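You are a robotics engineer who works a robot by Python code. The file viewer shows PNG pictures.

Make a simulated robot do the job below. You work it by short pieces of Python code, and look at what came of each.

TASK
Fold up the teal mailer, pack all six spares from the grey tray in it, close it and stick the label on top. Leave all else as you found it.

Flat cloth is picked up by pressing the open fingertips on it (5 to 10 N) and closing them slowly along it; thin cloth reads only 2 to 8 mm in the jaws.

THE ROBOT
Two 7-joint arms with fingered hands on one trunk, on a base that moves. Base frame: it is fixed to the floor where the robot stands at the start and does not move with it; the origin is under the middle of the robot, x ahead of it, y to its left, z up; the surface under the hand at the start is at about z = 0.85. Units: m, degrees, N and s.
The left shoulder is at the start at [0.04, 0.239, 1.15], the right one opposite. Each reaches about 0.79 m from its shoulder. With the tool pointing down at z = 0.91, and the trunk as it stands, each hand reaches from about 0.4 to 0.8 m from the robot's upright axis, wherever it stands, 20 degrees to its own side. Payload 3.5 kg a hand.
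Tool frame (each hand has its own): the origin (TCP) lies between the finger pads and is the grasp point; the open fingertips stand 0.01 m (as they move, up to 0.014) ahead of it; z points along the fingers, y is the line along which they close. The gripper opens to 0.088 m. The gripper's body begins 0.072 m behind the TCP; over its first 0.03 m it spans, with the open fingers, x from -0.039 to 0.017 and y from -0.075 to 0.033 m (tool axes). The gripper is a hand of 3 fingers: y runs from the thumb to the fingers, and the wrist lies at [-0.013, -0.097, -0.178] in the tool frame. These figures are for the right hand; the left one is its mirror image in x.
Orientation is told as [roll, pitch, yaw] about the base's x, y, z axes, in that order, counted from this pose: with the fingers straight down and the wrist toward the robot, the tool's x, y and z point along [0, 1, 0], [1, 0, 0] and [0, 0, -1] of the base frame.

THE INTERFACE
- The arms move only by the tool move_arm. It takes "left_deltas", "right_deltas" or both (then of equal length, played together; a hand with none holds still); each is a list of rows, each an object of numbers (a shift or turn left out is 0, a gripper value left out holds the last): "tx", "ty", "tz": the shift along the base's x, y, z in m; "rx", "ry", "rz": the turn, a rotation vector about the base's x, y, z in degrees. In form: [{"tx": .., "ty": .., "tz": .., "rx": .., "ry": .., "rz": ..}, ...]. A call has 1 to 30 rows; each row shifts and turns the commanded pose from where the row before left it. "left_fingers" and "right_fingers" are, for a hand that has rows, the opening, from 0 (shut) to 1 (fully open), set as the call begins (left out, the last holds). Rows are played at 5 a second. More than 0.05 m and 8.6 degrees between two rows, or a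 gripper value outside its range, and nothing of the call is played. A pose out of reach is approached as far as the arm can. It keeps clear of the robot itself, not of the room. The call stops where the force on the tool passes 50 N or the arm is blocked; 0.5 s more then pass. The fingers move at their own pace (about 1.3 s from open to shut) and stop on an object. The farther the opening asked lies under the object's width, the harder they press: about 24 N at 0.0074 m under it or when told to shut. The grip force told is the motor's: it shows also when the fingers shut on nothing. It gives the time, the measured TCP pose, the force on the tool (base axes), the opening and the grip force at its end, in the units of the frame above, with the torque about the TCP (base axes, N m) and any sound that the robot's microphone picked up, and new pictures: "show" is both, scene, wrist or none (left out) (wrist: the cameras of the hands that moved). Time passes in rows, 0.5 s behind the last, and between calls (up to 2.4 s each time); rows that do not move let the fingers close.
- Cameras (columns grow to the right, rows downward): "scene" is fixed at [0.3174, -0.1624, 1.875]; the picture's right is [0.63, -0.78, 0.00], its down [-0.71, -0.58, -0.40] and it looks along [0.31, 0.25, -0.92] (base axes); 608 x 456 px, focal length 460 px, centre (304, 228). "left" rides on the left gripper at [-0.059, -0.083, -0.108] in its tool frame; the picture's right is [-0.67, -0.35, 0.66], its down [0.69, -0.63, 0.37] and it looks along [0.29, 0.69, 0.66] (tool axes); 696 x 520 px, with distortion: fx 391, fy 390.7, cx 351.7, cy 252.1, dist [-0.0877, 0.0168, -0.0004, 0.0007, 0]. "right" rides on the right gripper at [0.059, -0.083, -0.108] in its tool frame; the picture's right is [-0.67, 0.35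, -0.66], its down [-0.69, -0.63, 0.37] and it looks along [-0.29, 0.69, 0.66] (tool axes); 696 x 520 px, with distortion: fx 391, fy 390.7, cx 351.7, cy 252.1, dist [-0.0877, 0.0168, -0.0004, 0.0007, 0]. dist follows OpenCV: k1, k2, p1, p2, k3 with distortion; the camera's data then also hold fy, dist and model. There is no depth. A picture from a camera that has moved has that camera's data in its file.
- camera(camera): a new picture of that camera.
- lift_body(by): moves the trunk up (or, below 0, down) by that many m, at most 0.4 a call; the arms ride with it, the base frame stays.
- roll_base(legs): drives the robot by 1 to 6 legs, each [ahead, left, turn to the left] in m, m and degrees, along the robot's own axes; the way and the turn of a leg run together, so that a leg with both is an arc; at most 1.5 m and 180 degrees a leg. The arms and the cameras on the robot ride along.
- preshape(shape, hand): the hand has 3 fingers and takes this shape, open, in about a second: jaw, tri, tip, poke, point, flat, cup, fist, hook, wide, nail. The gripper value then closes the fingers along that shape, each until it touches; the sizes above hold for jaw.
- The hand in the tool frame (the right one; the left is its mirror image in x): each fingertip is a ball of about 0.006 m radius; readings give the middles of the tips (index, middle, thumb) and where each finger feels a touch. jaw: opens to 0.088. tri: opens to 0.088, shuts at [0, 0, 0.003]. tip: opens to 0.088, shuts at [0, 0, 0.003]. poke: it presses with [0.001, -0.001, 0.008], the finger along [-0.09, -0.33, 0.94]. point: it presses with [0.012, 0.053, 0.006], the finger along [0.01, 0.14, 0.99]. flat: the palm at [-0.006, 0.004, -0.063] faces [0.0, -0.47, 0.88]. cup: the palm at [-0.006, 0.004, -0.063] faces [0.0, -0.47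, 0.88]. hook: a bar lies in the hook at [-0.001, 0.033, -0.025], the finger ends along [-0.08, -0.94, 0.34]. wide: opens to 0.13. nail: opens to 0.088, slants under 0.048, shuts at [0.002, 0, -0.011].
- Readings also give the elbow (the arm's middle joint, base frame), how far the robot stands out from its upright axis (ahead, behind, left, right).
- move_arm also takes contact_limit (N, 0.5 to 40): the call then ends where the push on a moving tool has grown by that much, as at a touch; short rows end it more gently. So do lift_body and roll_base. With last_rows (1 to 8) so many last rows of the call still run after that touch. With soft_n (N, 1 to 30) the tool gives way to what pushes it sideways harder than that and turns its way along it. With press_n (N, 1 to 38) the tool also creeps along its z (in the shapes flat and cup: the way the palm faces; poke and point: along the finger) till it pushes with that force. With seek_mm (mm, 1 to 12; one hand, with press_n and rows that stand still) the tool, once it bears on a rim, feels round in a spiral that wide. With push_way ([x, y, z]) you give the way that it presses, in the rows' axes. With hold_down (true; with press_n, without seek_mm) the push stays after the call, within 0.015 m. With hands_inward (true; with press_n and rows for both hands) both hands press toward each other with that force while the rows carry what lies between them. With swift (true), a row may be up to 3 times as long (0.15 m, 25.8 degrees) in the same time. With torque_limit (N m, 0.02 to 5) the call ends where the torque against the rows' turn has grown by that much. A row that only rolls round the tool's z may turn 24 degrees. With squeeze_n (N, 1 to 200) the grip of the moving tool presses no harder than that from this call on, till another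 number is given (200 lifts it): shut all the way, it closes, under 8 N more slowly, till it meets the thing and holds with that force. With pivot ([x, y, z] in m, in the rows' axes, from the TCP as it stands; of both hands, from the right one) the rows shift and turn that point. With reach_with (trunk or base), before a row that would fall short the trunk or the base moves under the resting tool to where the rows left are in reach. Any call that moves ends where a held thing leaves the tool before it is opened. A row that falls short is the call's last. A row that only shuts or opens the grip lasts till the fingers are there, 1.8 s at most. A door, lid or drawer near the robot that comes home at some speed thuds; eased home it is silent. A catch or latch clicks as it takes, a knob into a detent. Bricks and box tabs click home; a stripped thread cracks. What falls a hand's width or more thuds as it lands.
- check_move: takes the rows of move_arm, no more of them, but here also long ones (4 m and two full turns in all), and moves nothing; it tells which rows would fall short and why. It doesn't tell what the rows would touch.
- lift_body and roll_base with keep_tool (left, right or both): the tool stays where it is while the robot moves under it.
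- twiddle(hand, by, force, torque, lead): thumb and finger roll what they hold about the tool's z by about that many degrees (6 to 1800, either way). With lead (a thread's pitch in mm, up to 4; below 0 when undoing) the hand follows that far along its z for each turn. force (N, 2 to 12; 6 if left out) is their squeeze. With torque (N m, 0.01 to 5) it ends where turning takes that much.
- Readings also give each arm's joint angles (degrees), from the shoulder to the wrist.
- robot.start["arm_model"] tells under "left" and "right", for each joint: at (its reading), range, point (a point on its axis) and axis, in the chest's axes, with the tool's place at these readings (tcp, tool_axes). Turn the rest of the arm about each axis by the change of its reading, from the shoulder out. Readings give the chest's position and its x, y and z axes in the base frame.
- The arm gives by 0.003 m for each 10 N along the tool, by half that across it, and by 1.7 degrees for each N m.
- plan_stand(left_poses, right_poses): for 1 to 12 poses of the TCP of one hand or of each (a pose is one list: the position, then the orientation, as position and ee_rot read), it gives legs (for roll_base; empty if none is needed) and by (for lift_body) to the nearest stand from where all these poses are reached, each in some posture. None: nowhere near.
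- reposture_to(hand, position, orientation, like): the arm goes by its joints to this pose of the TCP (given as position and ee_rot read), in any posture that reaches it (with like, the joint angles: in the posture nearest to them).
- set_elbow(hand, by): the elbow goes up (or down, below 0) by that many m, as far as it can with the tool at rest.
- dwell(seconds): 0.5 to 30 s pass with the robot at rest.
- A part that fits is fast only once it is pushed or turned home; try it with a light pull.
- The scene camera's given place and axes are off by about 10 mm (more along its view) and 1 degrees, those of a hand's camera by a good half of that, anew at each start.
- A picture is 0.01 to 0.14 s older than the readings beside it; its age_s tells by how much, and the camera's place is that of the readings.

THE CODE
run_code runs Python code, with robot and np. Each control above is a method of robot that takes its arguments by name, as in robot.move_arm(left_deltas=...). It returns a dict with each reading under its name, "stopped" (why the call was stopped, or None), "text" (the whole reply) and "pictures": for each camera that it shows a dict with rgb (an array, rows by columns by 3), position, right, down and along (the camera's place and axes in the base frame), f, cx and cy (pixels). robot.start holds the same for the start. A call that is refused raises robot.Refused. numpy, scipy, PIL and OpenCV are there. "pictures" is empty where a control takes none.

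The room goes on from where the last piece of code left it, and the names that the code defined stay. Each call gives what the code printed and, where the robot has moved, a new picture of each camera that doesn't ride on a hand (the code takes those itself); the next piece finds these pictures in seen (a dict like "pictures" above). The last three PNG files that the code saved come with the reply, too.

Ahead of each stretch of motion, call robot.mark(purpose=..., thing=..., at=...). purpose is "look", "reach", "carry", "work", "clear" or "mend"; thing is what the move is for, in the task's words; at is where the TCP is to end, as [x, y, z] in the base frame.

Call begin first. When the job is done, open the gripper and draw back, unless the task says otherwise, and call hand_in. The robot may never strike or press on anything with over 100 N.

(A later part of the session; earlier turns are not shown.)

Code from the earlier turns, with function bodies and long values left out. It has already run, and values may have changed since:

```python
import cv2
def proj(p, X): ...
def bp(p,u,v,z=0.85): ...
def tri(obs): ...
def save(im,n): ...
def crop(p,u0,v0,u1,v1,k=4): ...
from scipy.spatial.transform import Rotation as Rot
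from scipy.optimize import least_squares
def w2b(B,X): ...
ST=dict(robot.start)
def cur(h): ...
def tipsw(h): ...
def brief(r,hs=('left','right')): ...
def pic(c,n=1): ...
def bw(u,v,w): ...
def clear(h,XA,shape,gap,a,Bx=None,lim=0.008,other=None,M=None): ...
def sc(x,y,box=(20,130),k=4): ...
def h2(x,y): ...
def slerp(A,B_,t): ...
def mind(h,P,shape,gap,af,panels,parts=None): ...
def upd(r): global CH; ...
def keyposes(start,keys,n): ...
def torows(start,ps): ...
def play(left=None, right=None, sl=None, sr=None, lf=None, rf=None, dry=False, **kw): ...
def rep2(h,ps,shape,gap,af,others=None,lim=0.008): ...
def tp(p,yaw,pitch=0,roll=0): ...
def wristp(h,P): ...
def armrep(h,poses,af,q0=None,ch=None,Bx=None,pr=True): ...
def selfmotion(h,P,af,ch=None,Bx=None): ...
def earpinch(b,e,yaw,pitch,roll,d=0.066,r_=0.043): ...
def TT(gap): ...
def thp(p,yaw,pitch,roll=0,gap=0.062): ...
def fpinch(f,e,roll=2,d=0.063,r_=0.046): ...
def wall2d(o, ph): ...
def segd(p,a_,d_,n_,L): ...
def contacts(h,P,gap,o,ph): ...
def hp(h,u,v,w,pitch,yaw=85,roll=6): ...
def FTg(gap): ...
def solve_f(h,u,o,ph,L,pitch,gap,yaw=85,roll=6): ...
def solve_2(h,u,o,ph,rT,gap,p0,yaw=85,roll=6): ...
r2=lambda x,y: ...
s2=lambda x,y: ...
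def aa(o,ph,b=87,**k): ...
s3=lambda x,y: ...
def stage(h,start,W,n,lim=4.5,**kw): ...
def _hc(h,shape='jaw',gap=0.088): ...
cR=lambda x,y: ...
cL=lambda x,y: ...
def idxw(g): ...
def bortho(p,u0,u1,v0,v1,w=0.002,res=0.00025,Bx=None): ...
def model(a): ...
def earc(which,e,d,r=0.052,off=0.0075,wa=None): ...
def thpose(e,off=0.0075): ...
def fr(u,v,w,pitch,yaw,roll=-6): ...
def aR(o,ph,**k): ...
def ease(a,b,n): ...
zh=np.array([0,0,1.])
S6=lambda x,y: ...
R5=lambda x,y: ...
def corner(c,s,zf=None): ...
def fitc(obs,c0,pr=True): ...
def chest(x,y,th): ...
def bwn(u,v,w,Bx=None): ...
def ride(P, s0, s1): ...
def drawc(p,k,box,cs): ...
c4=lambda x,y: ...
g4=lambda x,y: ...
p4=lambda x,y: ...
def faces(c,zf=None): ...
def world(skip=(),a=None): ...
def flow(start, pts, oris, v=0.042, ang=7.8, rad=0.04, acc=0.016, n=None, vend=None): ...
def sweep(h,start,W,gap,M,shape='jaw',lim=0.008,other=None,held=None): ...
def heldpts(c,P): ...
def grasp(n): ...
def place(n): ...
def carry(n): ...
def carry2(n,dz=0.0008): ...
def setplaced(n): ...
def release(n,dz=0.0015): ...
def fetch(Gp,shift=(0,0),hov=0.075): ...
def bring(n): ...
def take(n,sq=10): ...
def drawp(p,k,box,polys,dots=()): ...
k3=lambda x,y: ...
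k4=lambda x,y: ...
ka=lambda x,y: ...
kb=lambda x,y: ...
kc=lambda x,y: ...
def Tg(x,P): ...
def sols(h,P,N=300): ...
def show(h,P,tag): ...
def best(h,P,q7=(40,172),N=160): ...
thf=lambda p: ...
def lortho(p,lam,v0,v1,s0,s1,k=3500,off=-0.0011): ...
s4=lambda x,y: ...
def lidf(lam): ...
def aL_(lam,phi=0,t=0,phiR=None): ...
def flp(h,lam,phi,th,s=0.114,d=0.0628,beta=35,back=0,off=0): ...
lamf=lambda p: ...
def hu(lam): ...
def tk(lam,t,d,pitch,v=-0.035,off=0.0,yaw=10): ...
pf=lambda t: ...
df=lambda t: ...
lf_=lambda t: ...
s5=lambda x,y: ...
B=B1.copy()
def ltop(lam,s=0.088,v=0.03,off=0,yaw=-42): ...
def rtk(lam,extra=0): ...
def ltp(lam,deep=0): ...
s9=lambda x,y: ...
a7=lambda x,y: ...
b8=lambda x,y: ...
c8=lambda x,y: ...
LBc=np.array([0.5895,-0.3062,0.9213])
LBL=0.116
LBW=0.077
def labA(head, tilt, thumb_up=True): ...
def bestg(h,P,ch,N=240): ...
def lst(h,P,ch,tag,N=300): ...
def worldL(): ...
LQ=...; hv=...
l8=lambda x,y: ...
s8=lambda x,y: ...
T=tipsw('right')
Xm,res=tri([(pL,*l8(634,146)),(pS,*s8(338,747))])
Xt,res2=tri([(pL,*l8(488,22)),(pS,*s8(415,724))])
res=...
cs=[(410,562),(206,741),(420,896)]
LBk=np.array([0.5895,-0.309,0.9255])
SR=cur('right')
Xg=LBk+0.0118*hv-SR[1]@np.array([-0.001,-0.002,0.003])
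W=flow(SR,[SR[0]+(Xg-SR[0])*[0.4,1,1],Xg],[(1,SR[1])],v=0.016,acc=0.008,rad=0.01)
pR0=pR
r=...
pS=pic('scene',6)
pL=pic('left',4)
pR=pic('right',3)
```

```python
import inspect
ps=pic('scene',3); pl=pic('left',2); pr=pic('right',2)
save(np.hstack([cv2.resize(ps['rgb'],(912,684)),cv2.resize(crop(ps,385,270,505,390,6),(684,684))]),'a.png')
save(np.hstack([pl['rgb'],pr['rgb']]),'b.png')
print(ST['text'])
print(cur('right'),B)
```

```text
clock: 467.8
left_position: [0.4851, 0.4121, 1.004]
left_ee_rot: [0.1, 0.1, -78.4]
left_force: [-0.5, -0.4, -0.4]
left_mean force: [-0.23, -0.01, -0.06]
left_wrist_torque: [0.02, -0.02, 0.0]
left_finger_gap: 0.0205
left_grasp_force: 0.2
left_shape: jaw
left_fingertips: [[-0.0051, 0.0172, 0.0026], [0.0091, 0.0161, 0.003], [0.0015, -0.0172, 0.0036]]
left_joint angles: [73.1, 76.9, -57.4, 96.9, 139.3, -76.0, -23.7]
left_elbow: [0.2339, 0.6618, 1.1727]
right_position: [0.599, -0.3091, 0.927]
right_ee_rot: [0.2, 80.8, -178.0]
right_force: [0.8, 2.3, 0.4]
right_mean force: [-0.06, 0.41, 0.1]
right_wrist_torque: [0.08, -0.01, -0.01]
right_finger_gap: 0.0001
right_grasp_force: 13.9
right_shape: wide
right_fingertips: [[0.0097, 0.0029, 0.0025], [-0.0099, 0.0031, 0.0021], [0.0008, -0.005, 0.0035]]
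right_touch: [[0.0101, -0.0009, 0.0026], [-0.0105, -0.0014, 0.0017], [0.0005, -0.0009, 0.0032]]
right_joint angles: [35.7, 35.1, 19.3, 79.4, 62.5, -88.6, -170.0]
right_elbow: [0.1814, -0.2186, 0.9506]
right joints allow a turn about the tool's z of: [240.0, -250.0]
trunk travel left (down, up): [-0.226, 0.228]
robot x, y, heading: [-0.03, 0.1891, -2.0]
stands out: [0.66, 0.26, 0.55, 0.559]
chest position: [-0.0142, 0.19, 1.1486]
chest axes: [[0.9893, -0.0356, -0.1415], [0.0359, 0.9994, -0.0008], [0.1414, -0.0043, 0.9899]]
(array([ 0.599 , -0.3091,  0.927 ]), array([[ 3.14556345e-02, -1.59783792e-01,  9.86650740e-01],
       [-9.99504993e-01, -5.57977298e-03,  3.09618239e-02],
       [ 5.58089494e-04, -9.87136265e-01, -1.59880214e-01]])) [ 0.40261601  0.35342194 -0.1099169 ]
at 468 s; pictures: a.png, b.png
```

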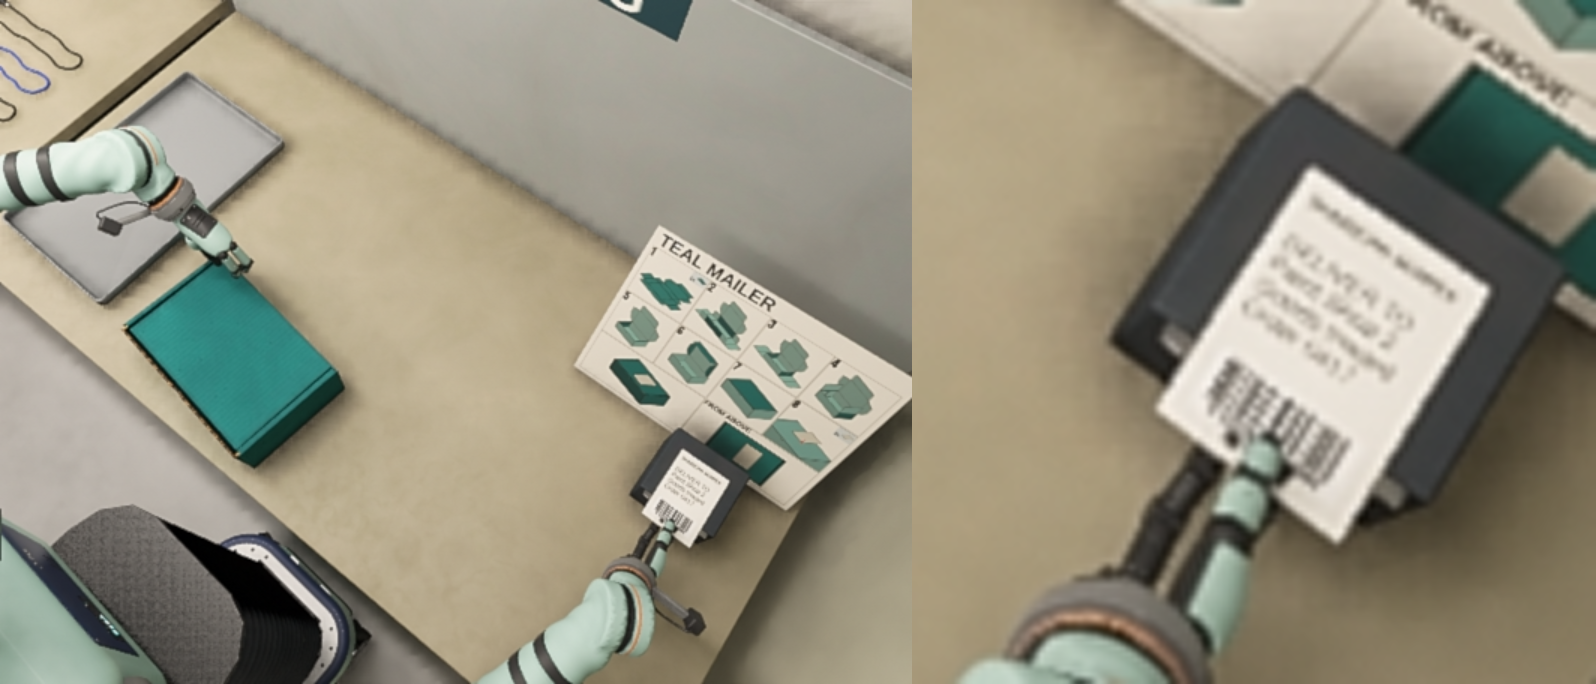

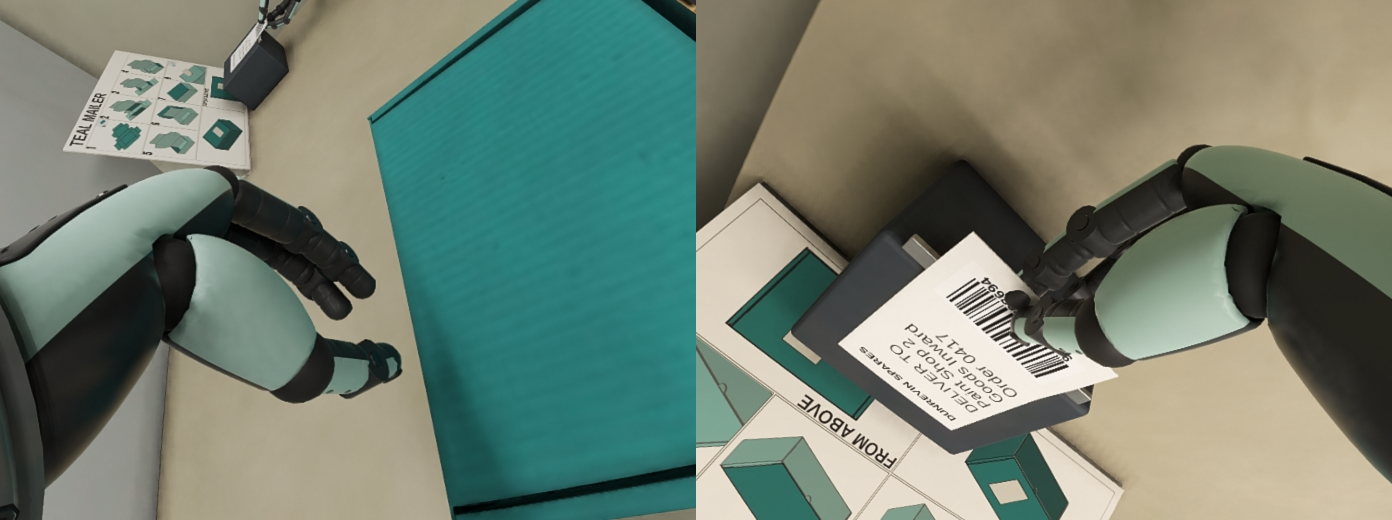

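```python
X0,A0=cur('right')
hd=np.array([np.cos(np.radians(1.9)),np.sin(np.radians(1.9)),0])
def peelpose(s,th):
    # s: peeled length from the pinch, th: peel angle
    t=np.radians(th); return (X0+hd*s*(1-np.cos(t))+zh*s*np.sin(t), labA(1.9,th))
W=[]
for s,th in [(0.022,13),(0.026,18),(0.031,23),(0.037,28),(0.044,32),(0.052,35),(0.060,37),(0.069,38),(0.078,38),(0.087,38),(0.096,38),(0.105,38),(0.114,38),(0.123,38)]:
    W.append(peelpose(s,th))
for w in W: print(w[0].round(4))
play(right=W,dry=True)
sweep('right',cur('right'),W,0.0,worldL(),shape='wide')
```

```text
[ 0.5996 -0.3091  0.9319]
[ 0.6003 -0.3091  0.935 ]
[ 0.6015 -0.309   0.9391]
[ 0.6033 -0.309   0.9444]
[ 0.6057 -0.3089  0.9503]
[ 0.6084 -0.3088  0.9568]
[ 0.6111 -0.3087  0.9631]
[ 0.6136 -0.3086  0.9695]
[ 0.6155 -0.3086  0.975 ]
[ 0.6174 -0.3085  0.9806]
[ 0.6193 -0.3084  0.9861]
[ 0.6212 -0.3084  0.9916]
[ 0.6232 -0.3083  0.9972]
[ 0.6251 -0.3082  1.0027]
right rows 14 max step 0.007 5.0
every row is in reach
right fingertips at the last pose, as now bent (base frame): [[0.626, -0.32, 0.999], [0.624, -0.3, 0.999], [0.63, -0.311, 1.004]]
  rows 14 {'itip/bar': (7, 1), 'mtip/bar': (7, 1)}
at 468 s; pictures: scene
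```

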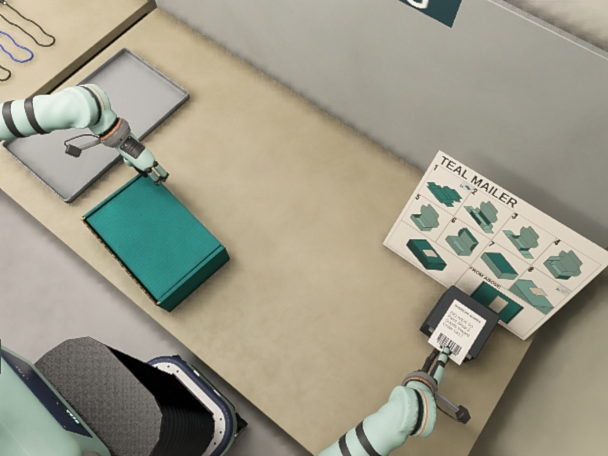

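```python
robot.mark(purpose='work',thing='label',at=W[-1][0].round(3).tolist())
r=play(right=W,contact_limit=7)
ps=pic('scene',3); pl=pic('left',2); pr=pic('right',2)
save(np.hstack([cv2.resize(crop(ps,385,250,525,390,5),(700,700)),cv2.resize(crop(pl,190,0,330,140,5),(700,700))]),'a.png')
save(cv2.resize(pr['rgb'],None,fx=1.6,fy=1.6),'b.png')
```

```text
right rows 14 max step 0.007 5.0
t 471.5 stopped: None
  right [0.6254, -0.3105, 1.0023] [0.0, 52.1, -178.1] F [0.0, -0.4, 0.0] gap 0.0001 grip 14.4 q [70, 43, 8, 44, 71, -125, -155]
  | right_touch: [[0.0018, 0.0007, 0.0034], [-0.0106, 0.0011, 0.0016], [-0.0015, -0.0011, 0.0023]]
  | right joints allow a turn about the tool's z of: [30.0, -30.0]
   miss right [ 0.3 -2.3 -0.4] 0.1
at 471 s; pictures: scene, a.png, b.png
```

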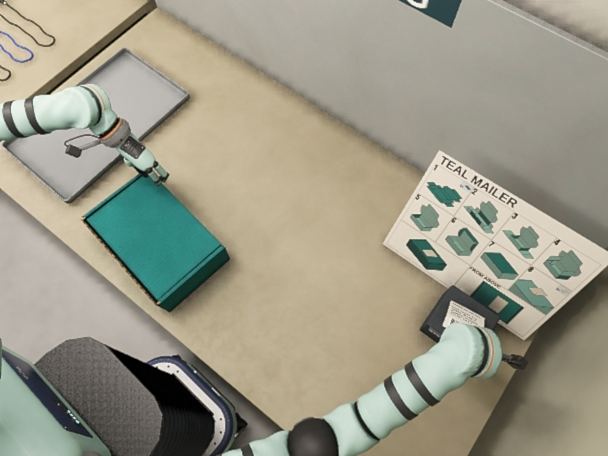

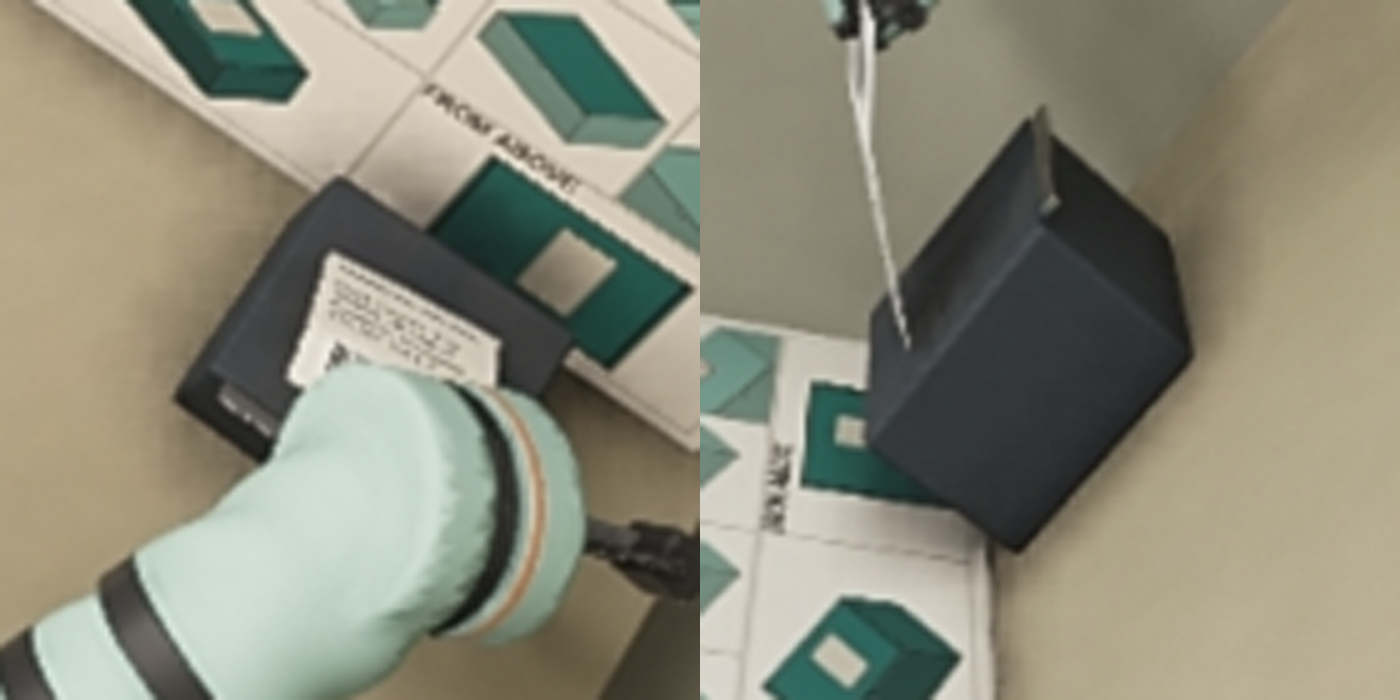

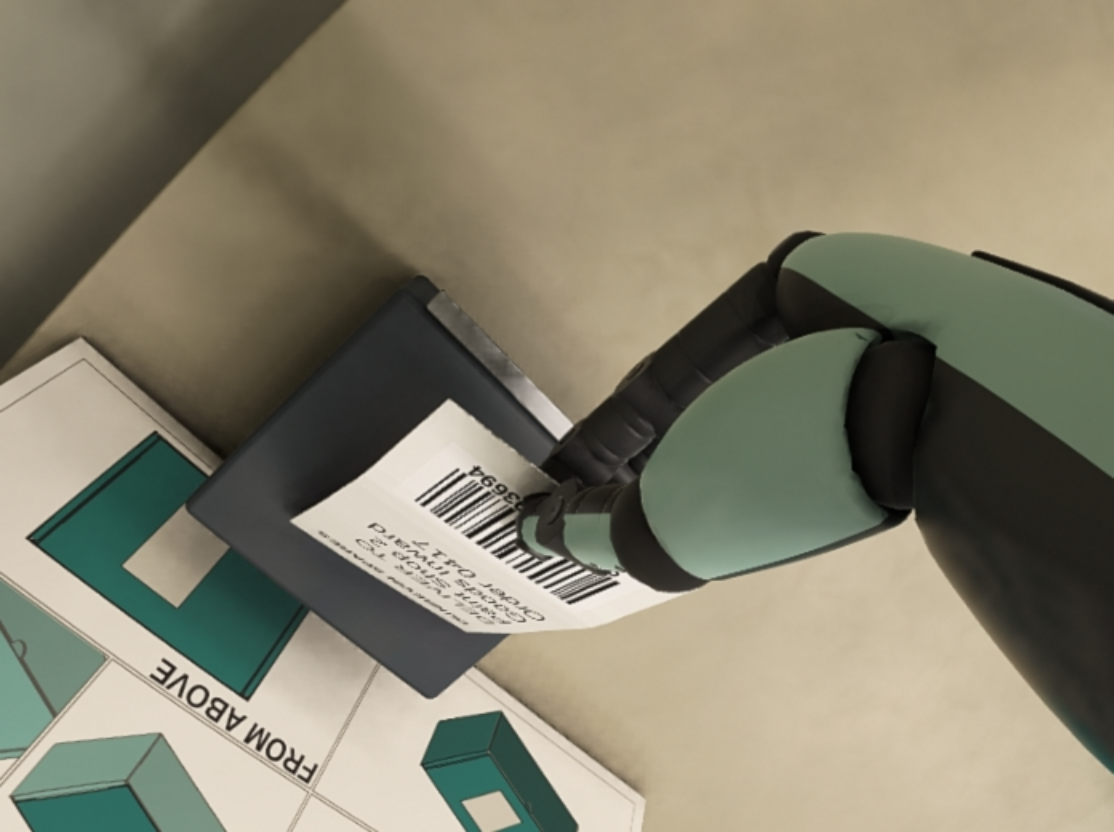

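```python
print({k:ST[k] for k in ST if k.startswith('right')})
for j in robot.start['arm_model']['right']['joints'] if 'joints' in robot.start['arm_model']['right'] else []: print(j)
save(crop(pr,160,220,470,420,5),'a.png')
save(np.hstack([crop(ps,430,290,500,350,10),crop(pl,205,0,275,75,8)]),'b.png')
```

```text
{'right_position': [0.6254, -0.3105, 1.0023], 'right_ee_rot': [0.0, 52.1, -178.1], 'right_force': [0.0, -0.4, 0.0], 'right_wrist_torque': [0.0, 0.0, 0.01], 'right_finger_gap': 0.0001, 'right_grasp_force': 14.4, 'right_shape': 'wide', 'right_fingertips': [[0.0021, 0.0031, 0.0029], [-0.0098, 0.0037, 0.0031], [-0.0021, -0.0043, 0.0015]], 'right_joint angles': [70.1, 42.8, 7.7, 43.7, 71.1, -124.7, -154.8], 'right_elbow': [0.284, -0.2069, 1.0951], "right joints allow a turn about the tool's z of": [30.0, -30.0], 'right_mean force': None, 'right_still pressing with': 14, 'right_touch': [[0.0018, 0.0007, 0.0034], [-0.0106, 0.0011, 0.0016], [-0.0015, -0.0011, 0.0023]]}
at 471 s; pictures: a.png, b.png
```

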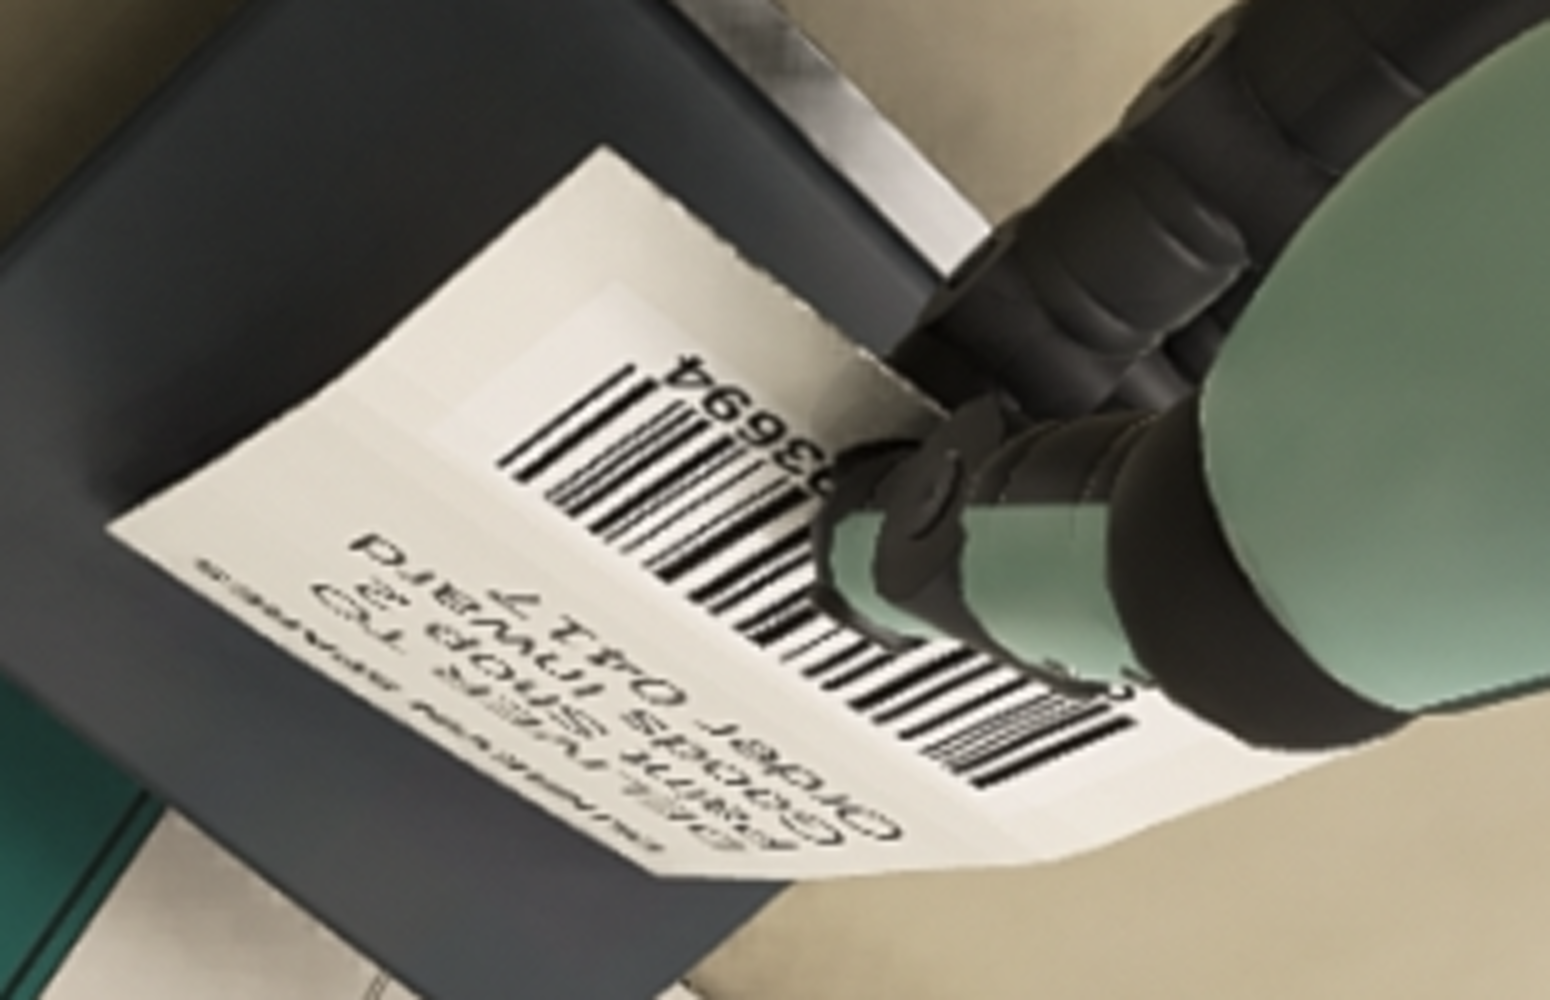

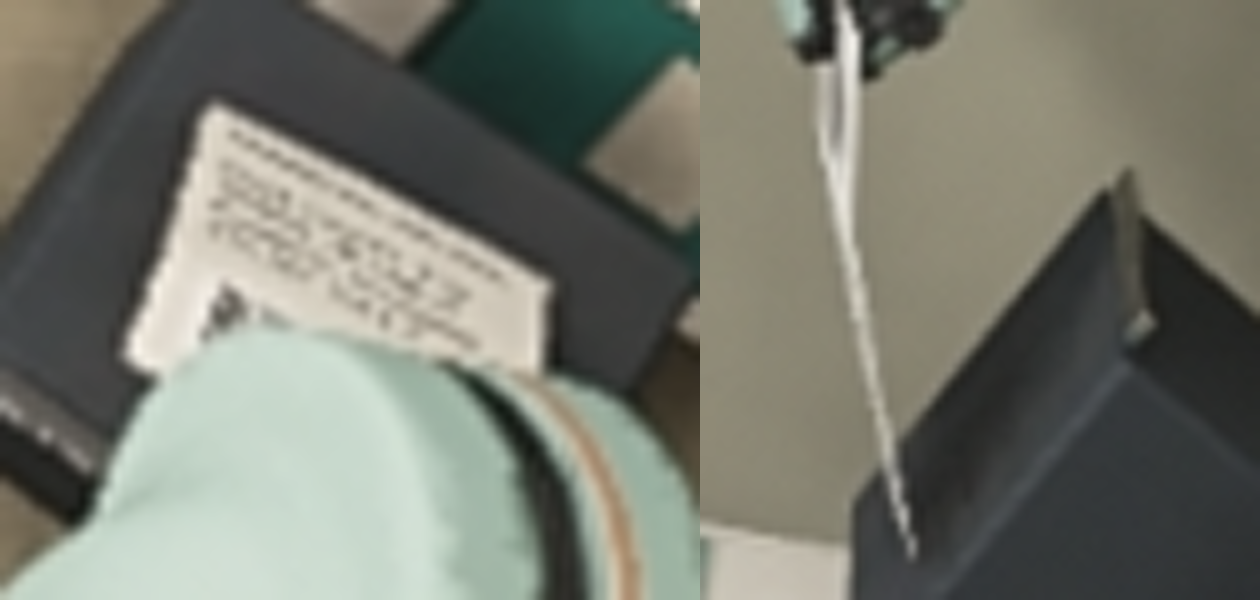

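```python
def rr(x,y): return (160+x/5-.5,220+y/5-.5)
def s2(x,y): return (430+x/10-.5,290+y/10-.5)
def l2(x,y): return (205+(x-700)/8-.5,0+y/8-.5)
obs={'FL':[(pr,rr(103,527)),(ps,s2(212,100)),(pl,l2(914,560))],
     'FR':[(pr,rr(655,877)),(ps,s2(552,280))],
     'NL':[(pr,rr(603,143)),(ps,s2(121,356))]}
print(robot.start['arm_model']['right'])
```

```text
(obs)
{'at': [138.47, 36.73, -112.61, 111.62, -115.5, 66.78, -92.51], 'range': [[-66.0, 170.0], [-23.0, 147.0], [-147.0, 147.0], [2.0, 144.0], [-164.0, 164.0], [-164.0, 164.0], [-172.0, 172.0]], 'point': [[0.0377, -0.175, 0.0007], [0.0508, -0.2321, 0.0339], [0.1072, -0.2423, 0.1038], [0.2528, -0.2421, 0.2589], [0.2957, -0.1624, 0.227], [0.3401, -0.0054, 0.1215], [0.3791, -0.0053, 0.0827]], 'axis': [[-0.0003, -0.9558, 0.2939], [0.7499, -0.1947, -0.6323], [0.6234, -0.1122, 0.7738], [-0.6071, 0.5543, 0.5694], [0.2285, 0.808, -0.543], [-0.2542, 0.0416, -0.9663], [0.7099, 0.0013, -0.7043]], 'slides': [False, False, False, False, False, False, False], 'tcp': [0.4615, 0.0077, -0.0406], 'tool_axes': [[0.0015, 1.0, 0.0034], [0.9897, -0.0019, 0.1431], [0.1431, 0.0031, -0.9897]]}
at 471 s; pictures: none, as the robot has not moved
```

```python
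X1,A1=cur('right')
LC={}
for k,o in obs.items():
    X,res=tri([(p,*uv) for p,uv in o]); LC[k]=X
    print(k,X.round(4),np.round(res,4),'tool',((X-X1)@A1).round(4))
print('far width',np.linalg.norm(LC['FL']-LC['FR']),'len',np.linalg.norm(LC['FL']-LC['NL']))
d=LC['FL']-LC['FR']; print('far edge heading',np.degrees(np.arctan2(d[1],d[0]))-90,'roll',np.degrees(np.arcsin(d[2]/np.linalg.norm(d))))
# fit a two-piece model in the right camera alone
from scipy.optimize import least_squares
def labmodel(x,Xt,At):
    o=x[:3]; R_=Rot.from_rotvec(x[3:6]).as_matrix(); l1,bend=x[6],x[7]
    e=np.array([1,0,0.]); f1=np.array([0,0,1.]); f2=np.array([0,np.sin(bend),np.cos(bend)])
    N=np.zeros(3); K=f1*l1; F=K+f2*(LBL-l1)
    P={'NL':N-e*LBW/2,'NR':N+e*LBW/2,'KL':K-e*LBW/2,'KR':K+e*LBW/2,'FL':F-e*LBW/2,'FR':F+e*LBW/2}
    return {k:Xt+At@(o+R_@v) for k,v in P.items()}
ob={'NL':rr(603,143),'FL':rr(103,527),'FR':rr(655,877),'KL':rr(335,380),'KR':rr(1060,860)}
def res(x):
    P=labmodel(x,X1,A1); r=[]
    for k,uv in ob.items(): r+=list((proj(pr,P[k][None])[0]-uv)*(0.3 if k[0]=='K' else 1))
    r+=[x[1]*300]
    return r
s=least_squares(res,[0,0,-0.01,0,0,0,0.04,0.2]); print(s.x.round(4),np.degrees(s.x[[3,4,5,7]]).round(1),np.round(s.fun,1))
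LM=s.x; P=labmodel(LM,X1,A1)
for k in P: print(k,P[k].round(4),((P[k]-X1)@A1).round(4))
```

```text
FL [ 0.7128 -0.2999  0.9067] [0.0378 0.0399 0.0066] tool [-0.0077  0.0216  0.128 ]
FR [ 0.6552 -0.3161  1.0329] [0.0066 0.0066] tool [ 0.0066 -0.0424  0.0046]
NL [ 0.6952 -0.2967  0.7264] [0.0076 0.0076] tool [-0.0115  0.1746  0.2249]
far width 0.13972361334037717 len 0.1811856771544612
far edge heading -74.2742221760286 roll -64.64480481498592
[-2.6000e-03  3.0000e-04 -6.0000e-03  7.9700e-02  1.6940e-01 -3.2319e+00
  3.7900e-02 -2.4000e-01] [   4.6    9.7 -185.2  -13.7] [-0.   0.  -0.1  0.1  0.1 -0.1  0.2 -0.2 -0.2  0.3  0.1]
NL [ 0.6253 -0.3462  1.0077] [ 0.0357 -0.0035 -0.0044]
NR [ 0.6154 -0.27    1.0038] [-0.0408  0.0041 -0.0077]
KL [ 0.6573 -0.3431  0.9876] [ 0.0337 -0.0073  0.0333]
KR [ 0.6474 -0.2669  0.9837] [-0.0429  0.0002  0.0299]
FL [ 0.7116 -0.3389  0.9317] [0.0313 0.0033 0.1106]
FR [ 0.7018 -0.2627  0.9279] [-0.0453  0.0109  0.1072]
at 471 s; pictures: none, as the robot has not moved
```

```python
obs={'FL':[(pr,rr(655,877)),(ps,s2(212,100)),(pl,l2(914,560))],'FR':[(pr,rr(103,527)),(ps,s2(552,280))]}
for k,o in obs.items():
    X,rs=tri([(p,*uv) for p,uv in o]); LC[k]=X
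    print(k,X.round(4),np.round(rs,4),'tool',((X-X1)@A1).round(4))
d=LC['FL']-LC['FR']; print(np.linalg.norm(d),'far edge heading',np.degrees(np.arctan2(d[1],d[0]))-90,'roll',np.degrees(np.arcsin(d[2]/np.linalg.norm(d))))
ob={'NR':rr(603,143),'FR':rr(103,527),'FL':rr(655,877),'KR':rr(335,380),'KL':rr(1060,860)}
s=least_squares(res,[0,0,-0.01,0,0,0,0.04,0.2]); print(s.x.round(4),np.degrees(s.x[[3,4,5,7]]).round(1),np.round(s.fun,1))
LM=s.x; P=labmodel(LM,X1,A1)
for k in P: print(k,P[k].round(4),((P[k]-X1)@A1).round(4), 'scene px',((proj(ps,P[k][None])[0]+.5-[430,290])*10).round(), 'L px',((proj(pl,P[k][None])[0]+.5-[205,0])*8+[700,0]).round())
```

```text
FL [ 0.6974 -0.2611  0.9234] [0.006  0.0026 0.0042] tool [-0.047   0.017   0.1065]
FR [ 0.7089 -0.337   0.9289] [0.0042 0.0042] tool [0.0293 0.0072 0.1102]
0.07700355341426411 far edge heading 8.574957129177463 roll -4.049108696141967
[-0.0026  0.0003 -0.006   0.1046 -0.0492 -0.0957  0.0379  0.24  ] [ 6.  -2.8 -5.5 13.7] [-0.   0.  -0.1  0.1  0.1 -0.1  0.2 -0.2 -0.2  0.3  0.1]
NL [ 0.6154 -0.27    1.0038] [-0.0408  0.0041 -0.0077] scene px [159. 347.] L px [814.  23.]
NR [ 0.6253 -0.3462  1.0077] [ 0.0357 -0.0035 -0.0044] scene px [538. 556.] L px [787. -62.]
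KL [ 0.6474 -0.2669  0.9837] [-0.0429  0.0002  0.0299] scene px [204. 232.] L px [805. 213.]
KR [ 0.6573 -0.3431  0.9876] [ 0.0337 -0.0073  0.0333] scene px [572. 431.] L px [779. 116.]
FL [ 0.7018 -0.2627  0.9279] [-0.0453  0.0109  0.1072] scene px [247.  81.] L px [871. 568.]
FR [ 0.7116 -0.3389  0.9317] [0.0313 0.0033 0.1106] scene px [590. 264.] L px [842. 452.]
at 471 s; pictures: none, as the robot has not moved
```

```python
bh=np.degrees(B[2]); WL=0.085
def tabpose(Kpt,tab,LM_=None,head=None):
    # tool pose that puts the hinge's middle at Kpt with the tab sloping by tab degrees
    x=LM if LM_ is None else LM_; Rt_=Rot.from_rotvec(x[3:6]).as_matrix()
    A=labA(bh if head is None else head,tab)@Rt_.T
    return (Kpt-A@(x[:3]+Rt_@np.array([0,0,x[6]])),A)
L2=LBL-LM[6]; UF=0.060
def Kat(al,h=0): # long part sloping by al, far edge h over the lid
    a=np.radians(al); return bw(UF-L2*np.cos(a),0,WL+h+L2*np.sin(a))
Ppre=tabpose(Kat(45.7,0.018),32); Pfin=tabpose(Kat(0,0.0),32)
print(Ppre[0].round(4),w2b(B,Ppre[0]).round(4),w2b(B,Pfin[0]).round(4))
S=cur('right')
Wc=flow(S,[S[0]+[-0.012,0.012,0.05],Ppre[0]+[0.012,-0.06,0.02],Ppre[0]],[(0.1,S[1]),(0.9,Ppre[1])],v=0.038,rad=[0.035,0.04])
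play(right=Wc,dry=True)
M=worldL()
held=np.array([(v-X1)@A1 for v in labmodel(LM,X1,A1).values()])
sweep('right',S,Wc,0.0,M,shape='wide',lim=0.015,held=held)
```

```text
[0.3804 0.353  1.0254] [-0.022  -0.0028  1.0254] [-0.0455 -0.0028  0.9515]
right rows 22 max step 0.037 0.9
every row is in reach
right fingertips at the last pose, as now bent (base frame): [[0.38, 0.352, 1.021], [0.381, 0.364, 1.02], [0.384, 0.355, 1.027]]
  rows 22 {'held/disp': (14, 1)}
at 471 s; pictures: scene
```

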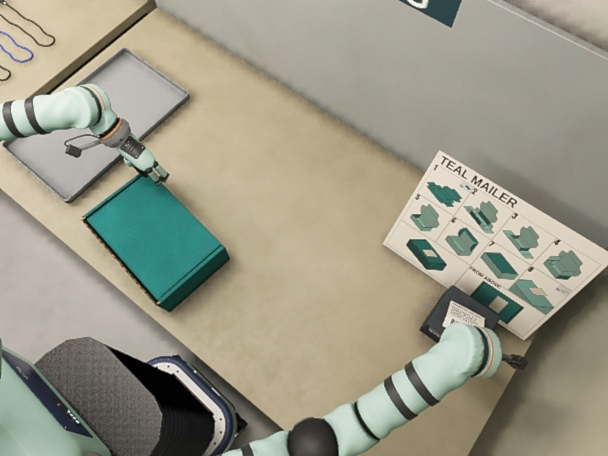

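```python
Wd=[tabpose(Kat(al),32) for al in (45.7,35,25,12,0)]
play(right=Wc+Wd,dry=True)
PL=cur('left')
for P in [Ppre]+Wd:
    print(w2b(B,P[0]).round(3),clear('right',P,'wide',0.0,None,lim=0.012,other=('left',PL,'jaw',0.0205),M=M))
q=armrep('right',Wc[3::3]+Wd[::2],aL_(91,88,90))
print(w2b(B,PL[0]))
```

```text
right rows 27 max step 0.037 0.9
every row is in reach
right fingertips at the last pose, as now bent (base frame): [[0.356, 0.355, 0.947], [0.358, 0.367, 0.946], [0.361, 0.358, 0.954]]
[-0.022 -0.003  1.025] {}
[-0.022 -0.003  1.007] {}
[-0.031 -0.003  0.996] {}
[-0.038 -0.003  0.984] {}
[-0.044 -0.003  0.968] {}
[-0.046 -0.003  0.951] {'mid/front': 6, 'idx/lid': 8, 'itip/lid': 6, 'mtip/lid': 6, 'mid/lid': 3, 'mid/tuck': 3}
   [ 0.586 -0.226  1.051] [  64   48   -7   74  108 -147 -113] err 0.0 mar 17 elb [ 0.27 -0.23  1.08] oR 434 table 184
   [ 0.547 -0.122  1.05 ] [  68   58  -31   94  119 -131  -92] err 0.0 mar 33 elb [ 0.25 -0.26  1.11] oR 388 table 221
   [ 0.508 -0.018  1.049] [  81   57  -49  105  121 -123  -73] err 0.0 mar 39 elb [ 0.28 -0.23  1.15] oR 320 table 258
   [0.47  0.087 1.048] [  94   47  -63  108  122 -117  -55] err 0.0 mar 36 elb [ 0.31 -0.17  1.19] oR 272 table 296
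   [0.431 0.191 1.047] [ 106   31  -72  103  122 -112  -42] err 0.0 mar 41 elb [ 0.33 -0.08  1.22] oR 252 table 328
   [0.394 0.295 1.042] [ 114   13  -75   88  123 -108  -36] err 0.0 mar 36 elb [0.32 0.03 1.24] iR 250 table 333
   [0.38  0.353 1.025] [ 116    1  -75   76  122 -107  -37] err 0.0 mar 24 elb [0.3  0.09 1.22] lid 235 table 317
   [0.38  0.353 1.007] [ 114    0  -77   76  119 -105  -37] err 0.0 mar 23 elb [0.31 0.09 1.21] tuck 217 table 299
   [0.364 0.355 0.984] [ 113   -1  -79   79  117 -103  -35] err 0.0 mar 22 elb [0.3  0.09 1.2 ] tuck 195 table 276
   [0.357 0.356 0.951] [ 110   -3  -81   79  112 -101  -34] err 0.0 mar 20 elb [0.3  0.09 1.18] front 164 table 243
[0.07571336 0.0649756  1.0027    ]
at 471 s; pictures: scene
```

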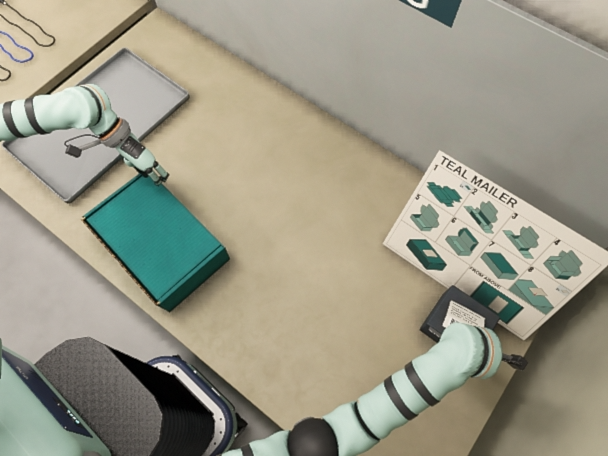

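```python
robot.mark(purpose='carry',thing='label',at=Ppre[0].round(3).tolist())
r=play(right=Wc)
ps=pic('scene',3); pl=pic('left',2); pr=pic('right',2)
save(np.hstack([cv2.resize(ps['rgb'],(912,684)),cv2.resize(crop(ps,60,150,250,340,4),(684,684))]),'a.png')
save(np.hstack([pl['rgb'],pr['rgb']]),'b.png')
print(ST['left_position'],ST['left_force'],ST['right_fingertips'])
```

```text
right rows 22 max step 0.037 0.9
t 476.8 stopped: None
  right [0.3791, 0.3552, 1.0268] [-4.2, 52.0, 165.0] F [0.6, 0.3, -0.3] gap 0.0001 grip 14.1 q [105, -2, -63, 76, 117, -126, -29]
  | right_touch: [[0.0047, 0.0001, 0.0028], [-0.0103, 0.0013, 0.0016], [-0.0001, -0.0001, 0.0033]]
  | right joints allow a turn about the tool's z of: [160.0, -10.0]
   miss right [-1.3  2.2  1.4] 0.4
[0.4856, 0.4126, 1.0037] [-0.7, 0.3, -0.5] [[0.0053, 0.004, 0.0038], [-0.0093, 0.0032, 0.0022], [0.0003, -0.0032, 0.0015]]
at 477 s; pictures: scene, a.png, b.png
```

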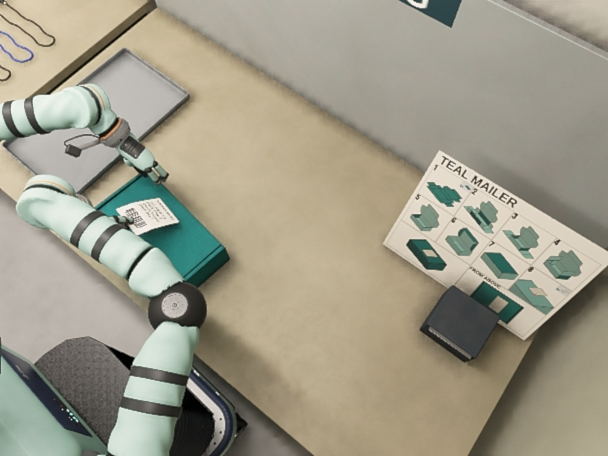

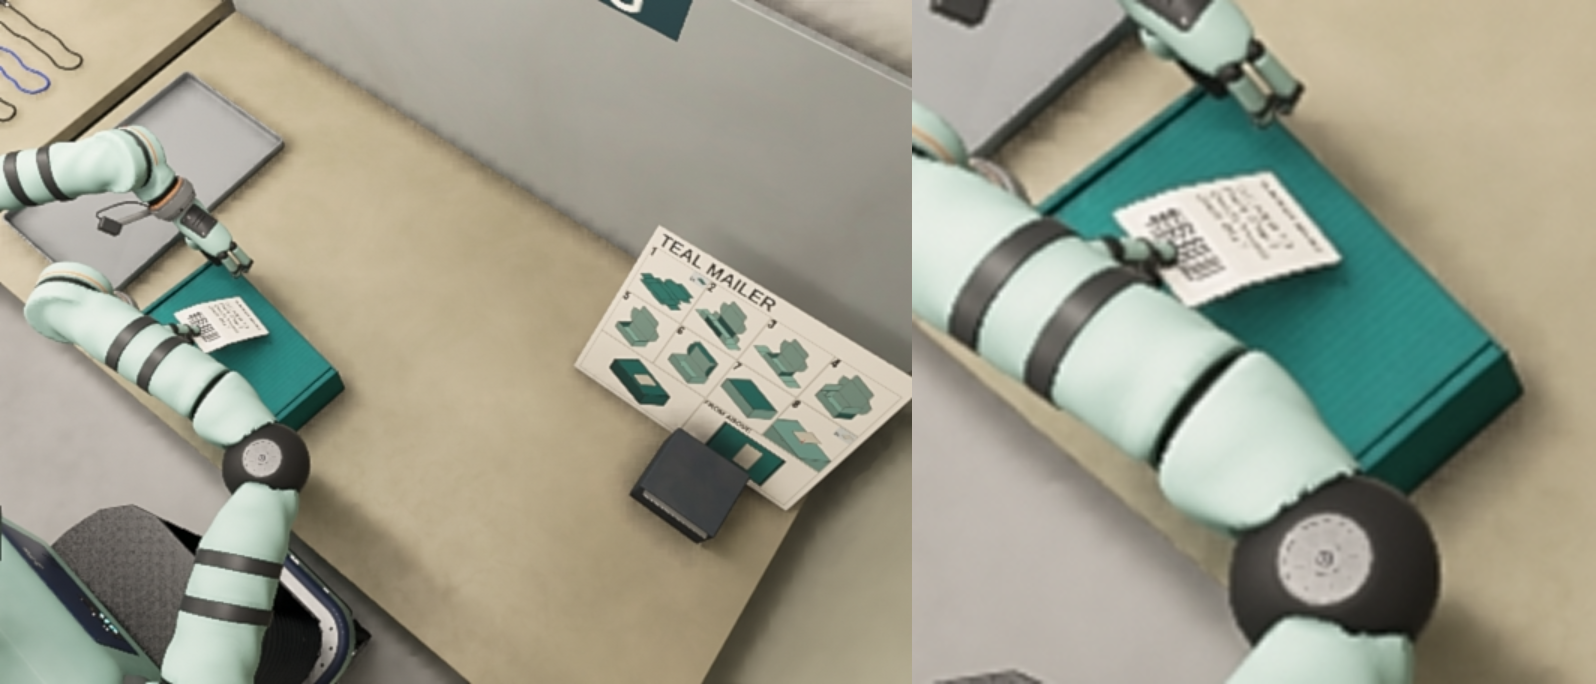

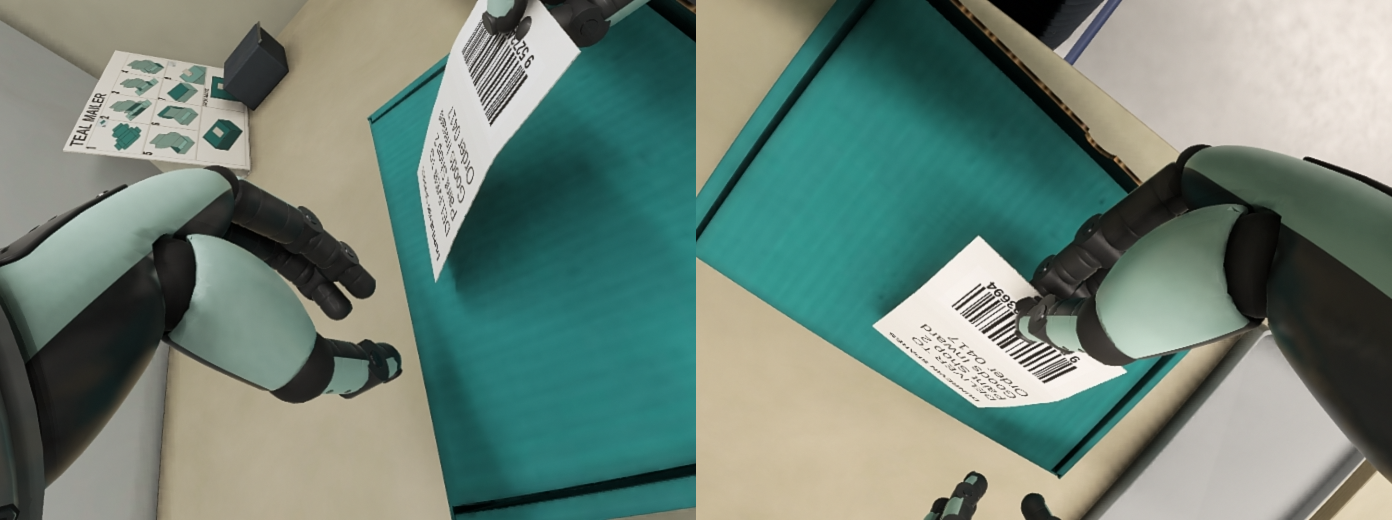

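```python
save(crop(ps,105,190,190,245,14),'a.png')
save(crop(pl,390,0,620,300,4),'b.png')
save(crop(pr,160,220,470,420,5),'c.png')
```

```text
at 477 s; pictures: a.png, b.png, c.png
```

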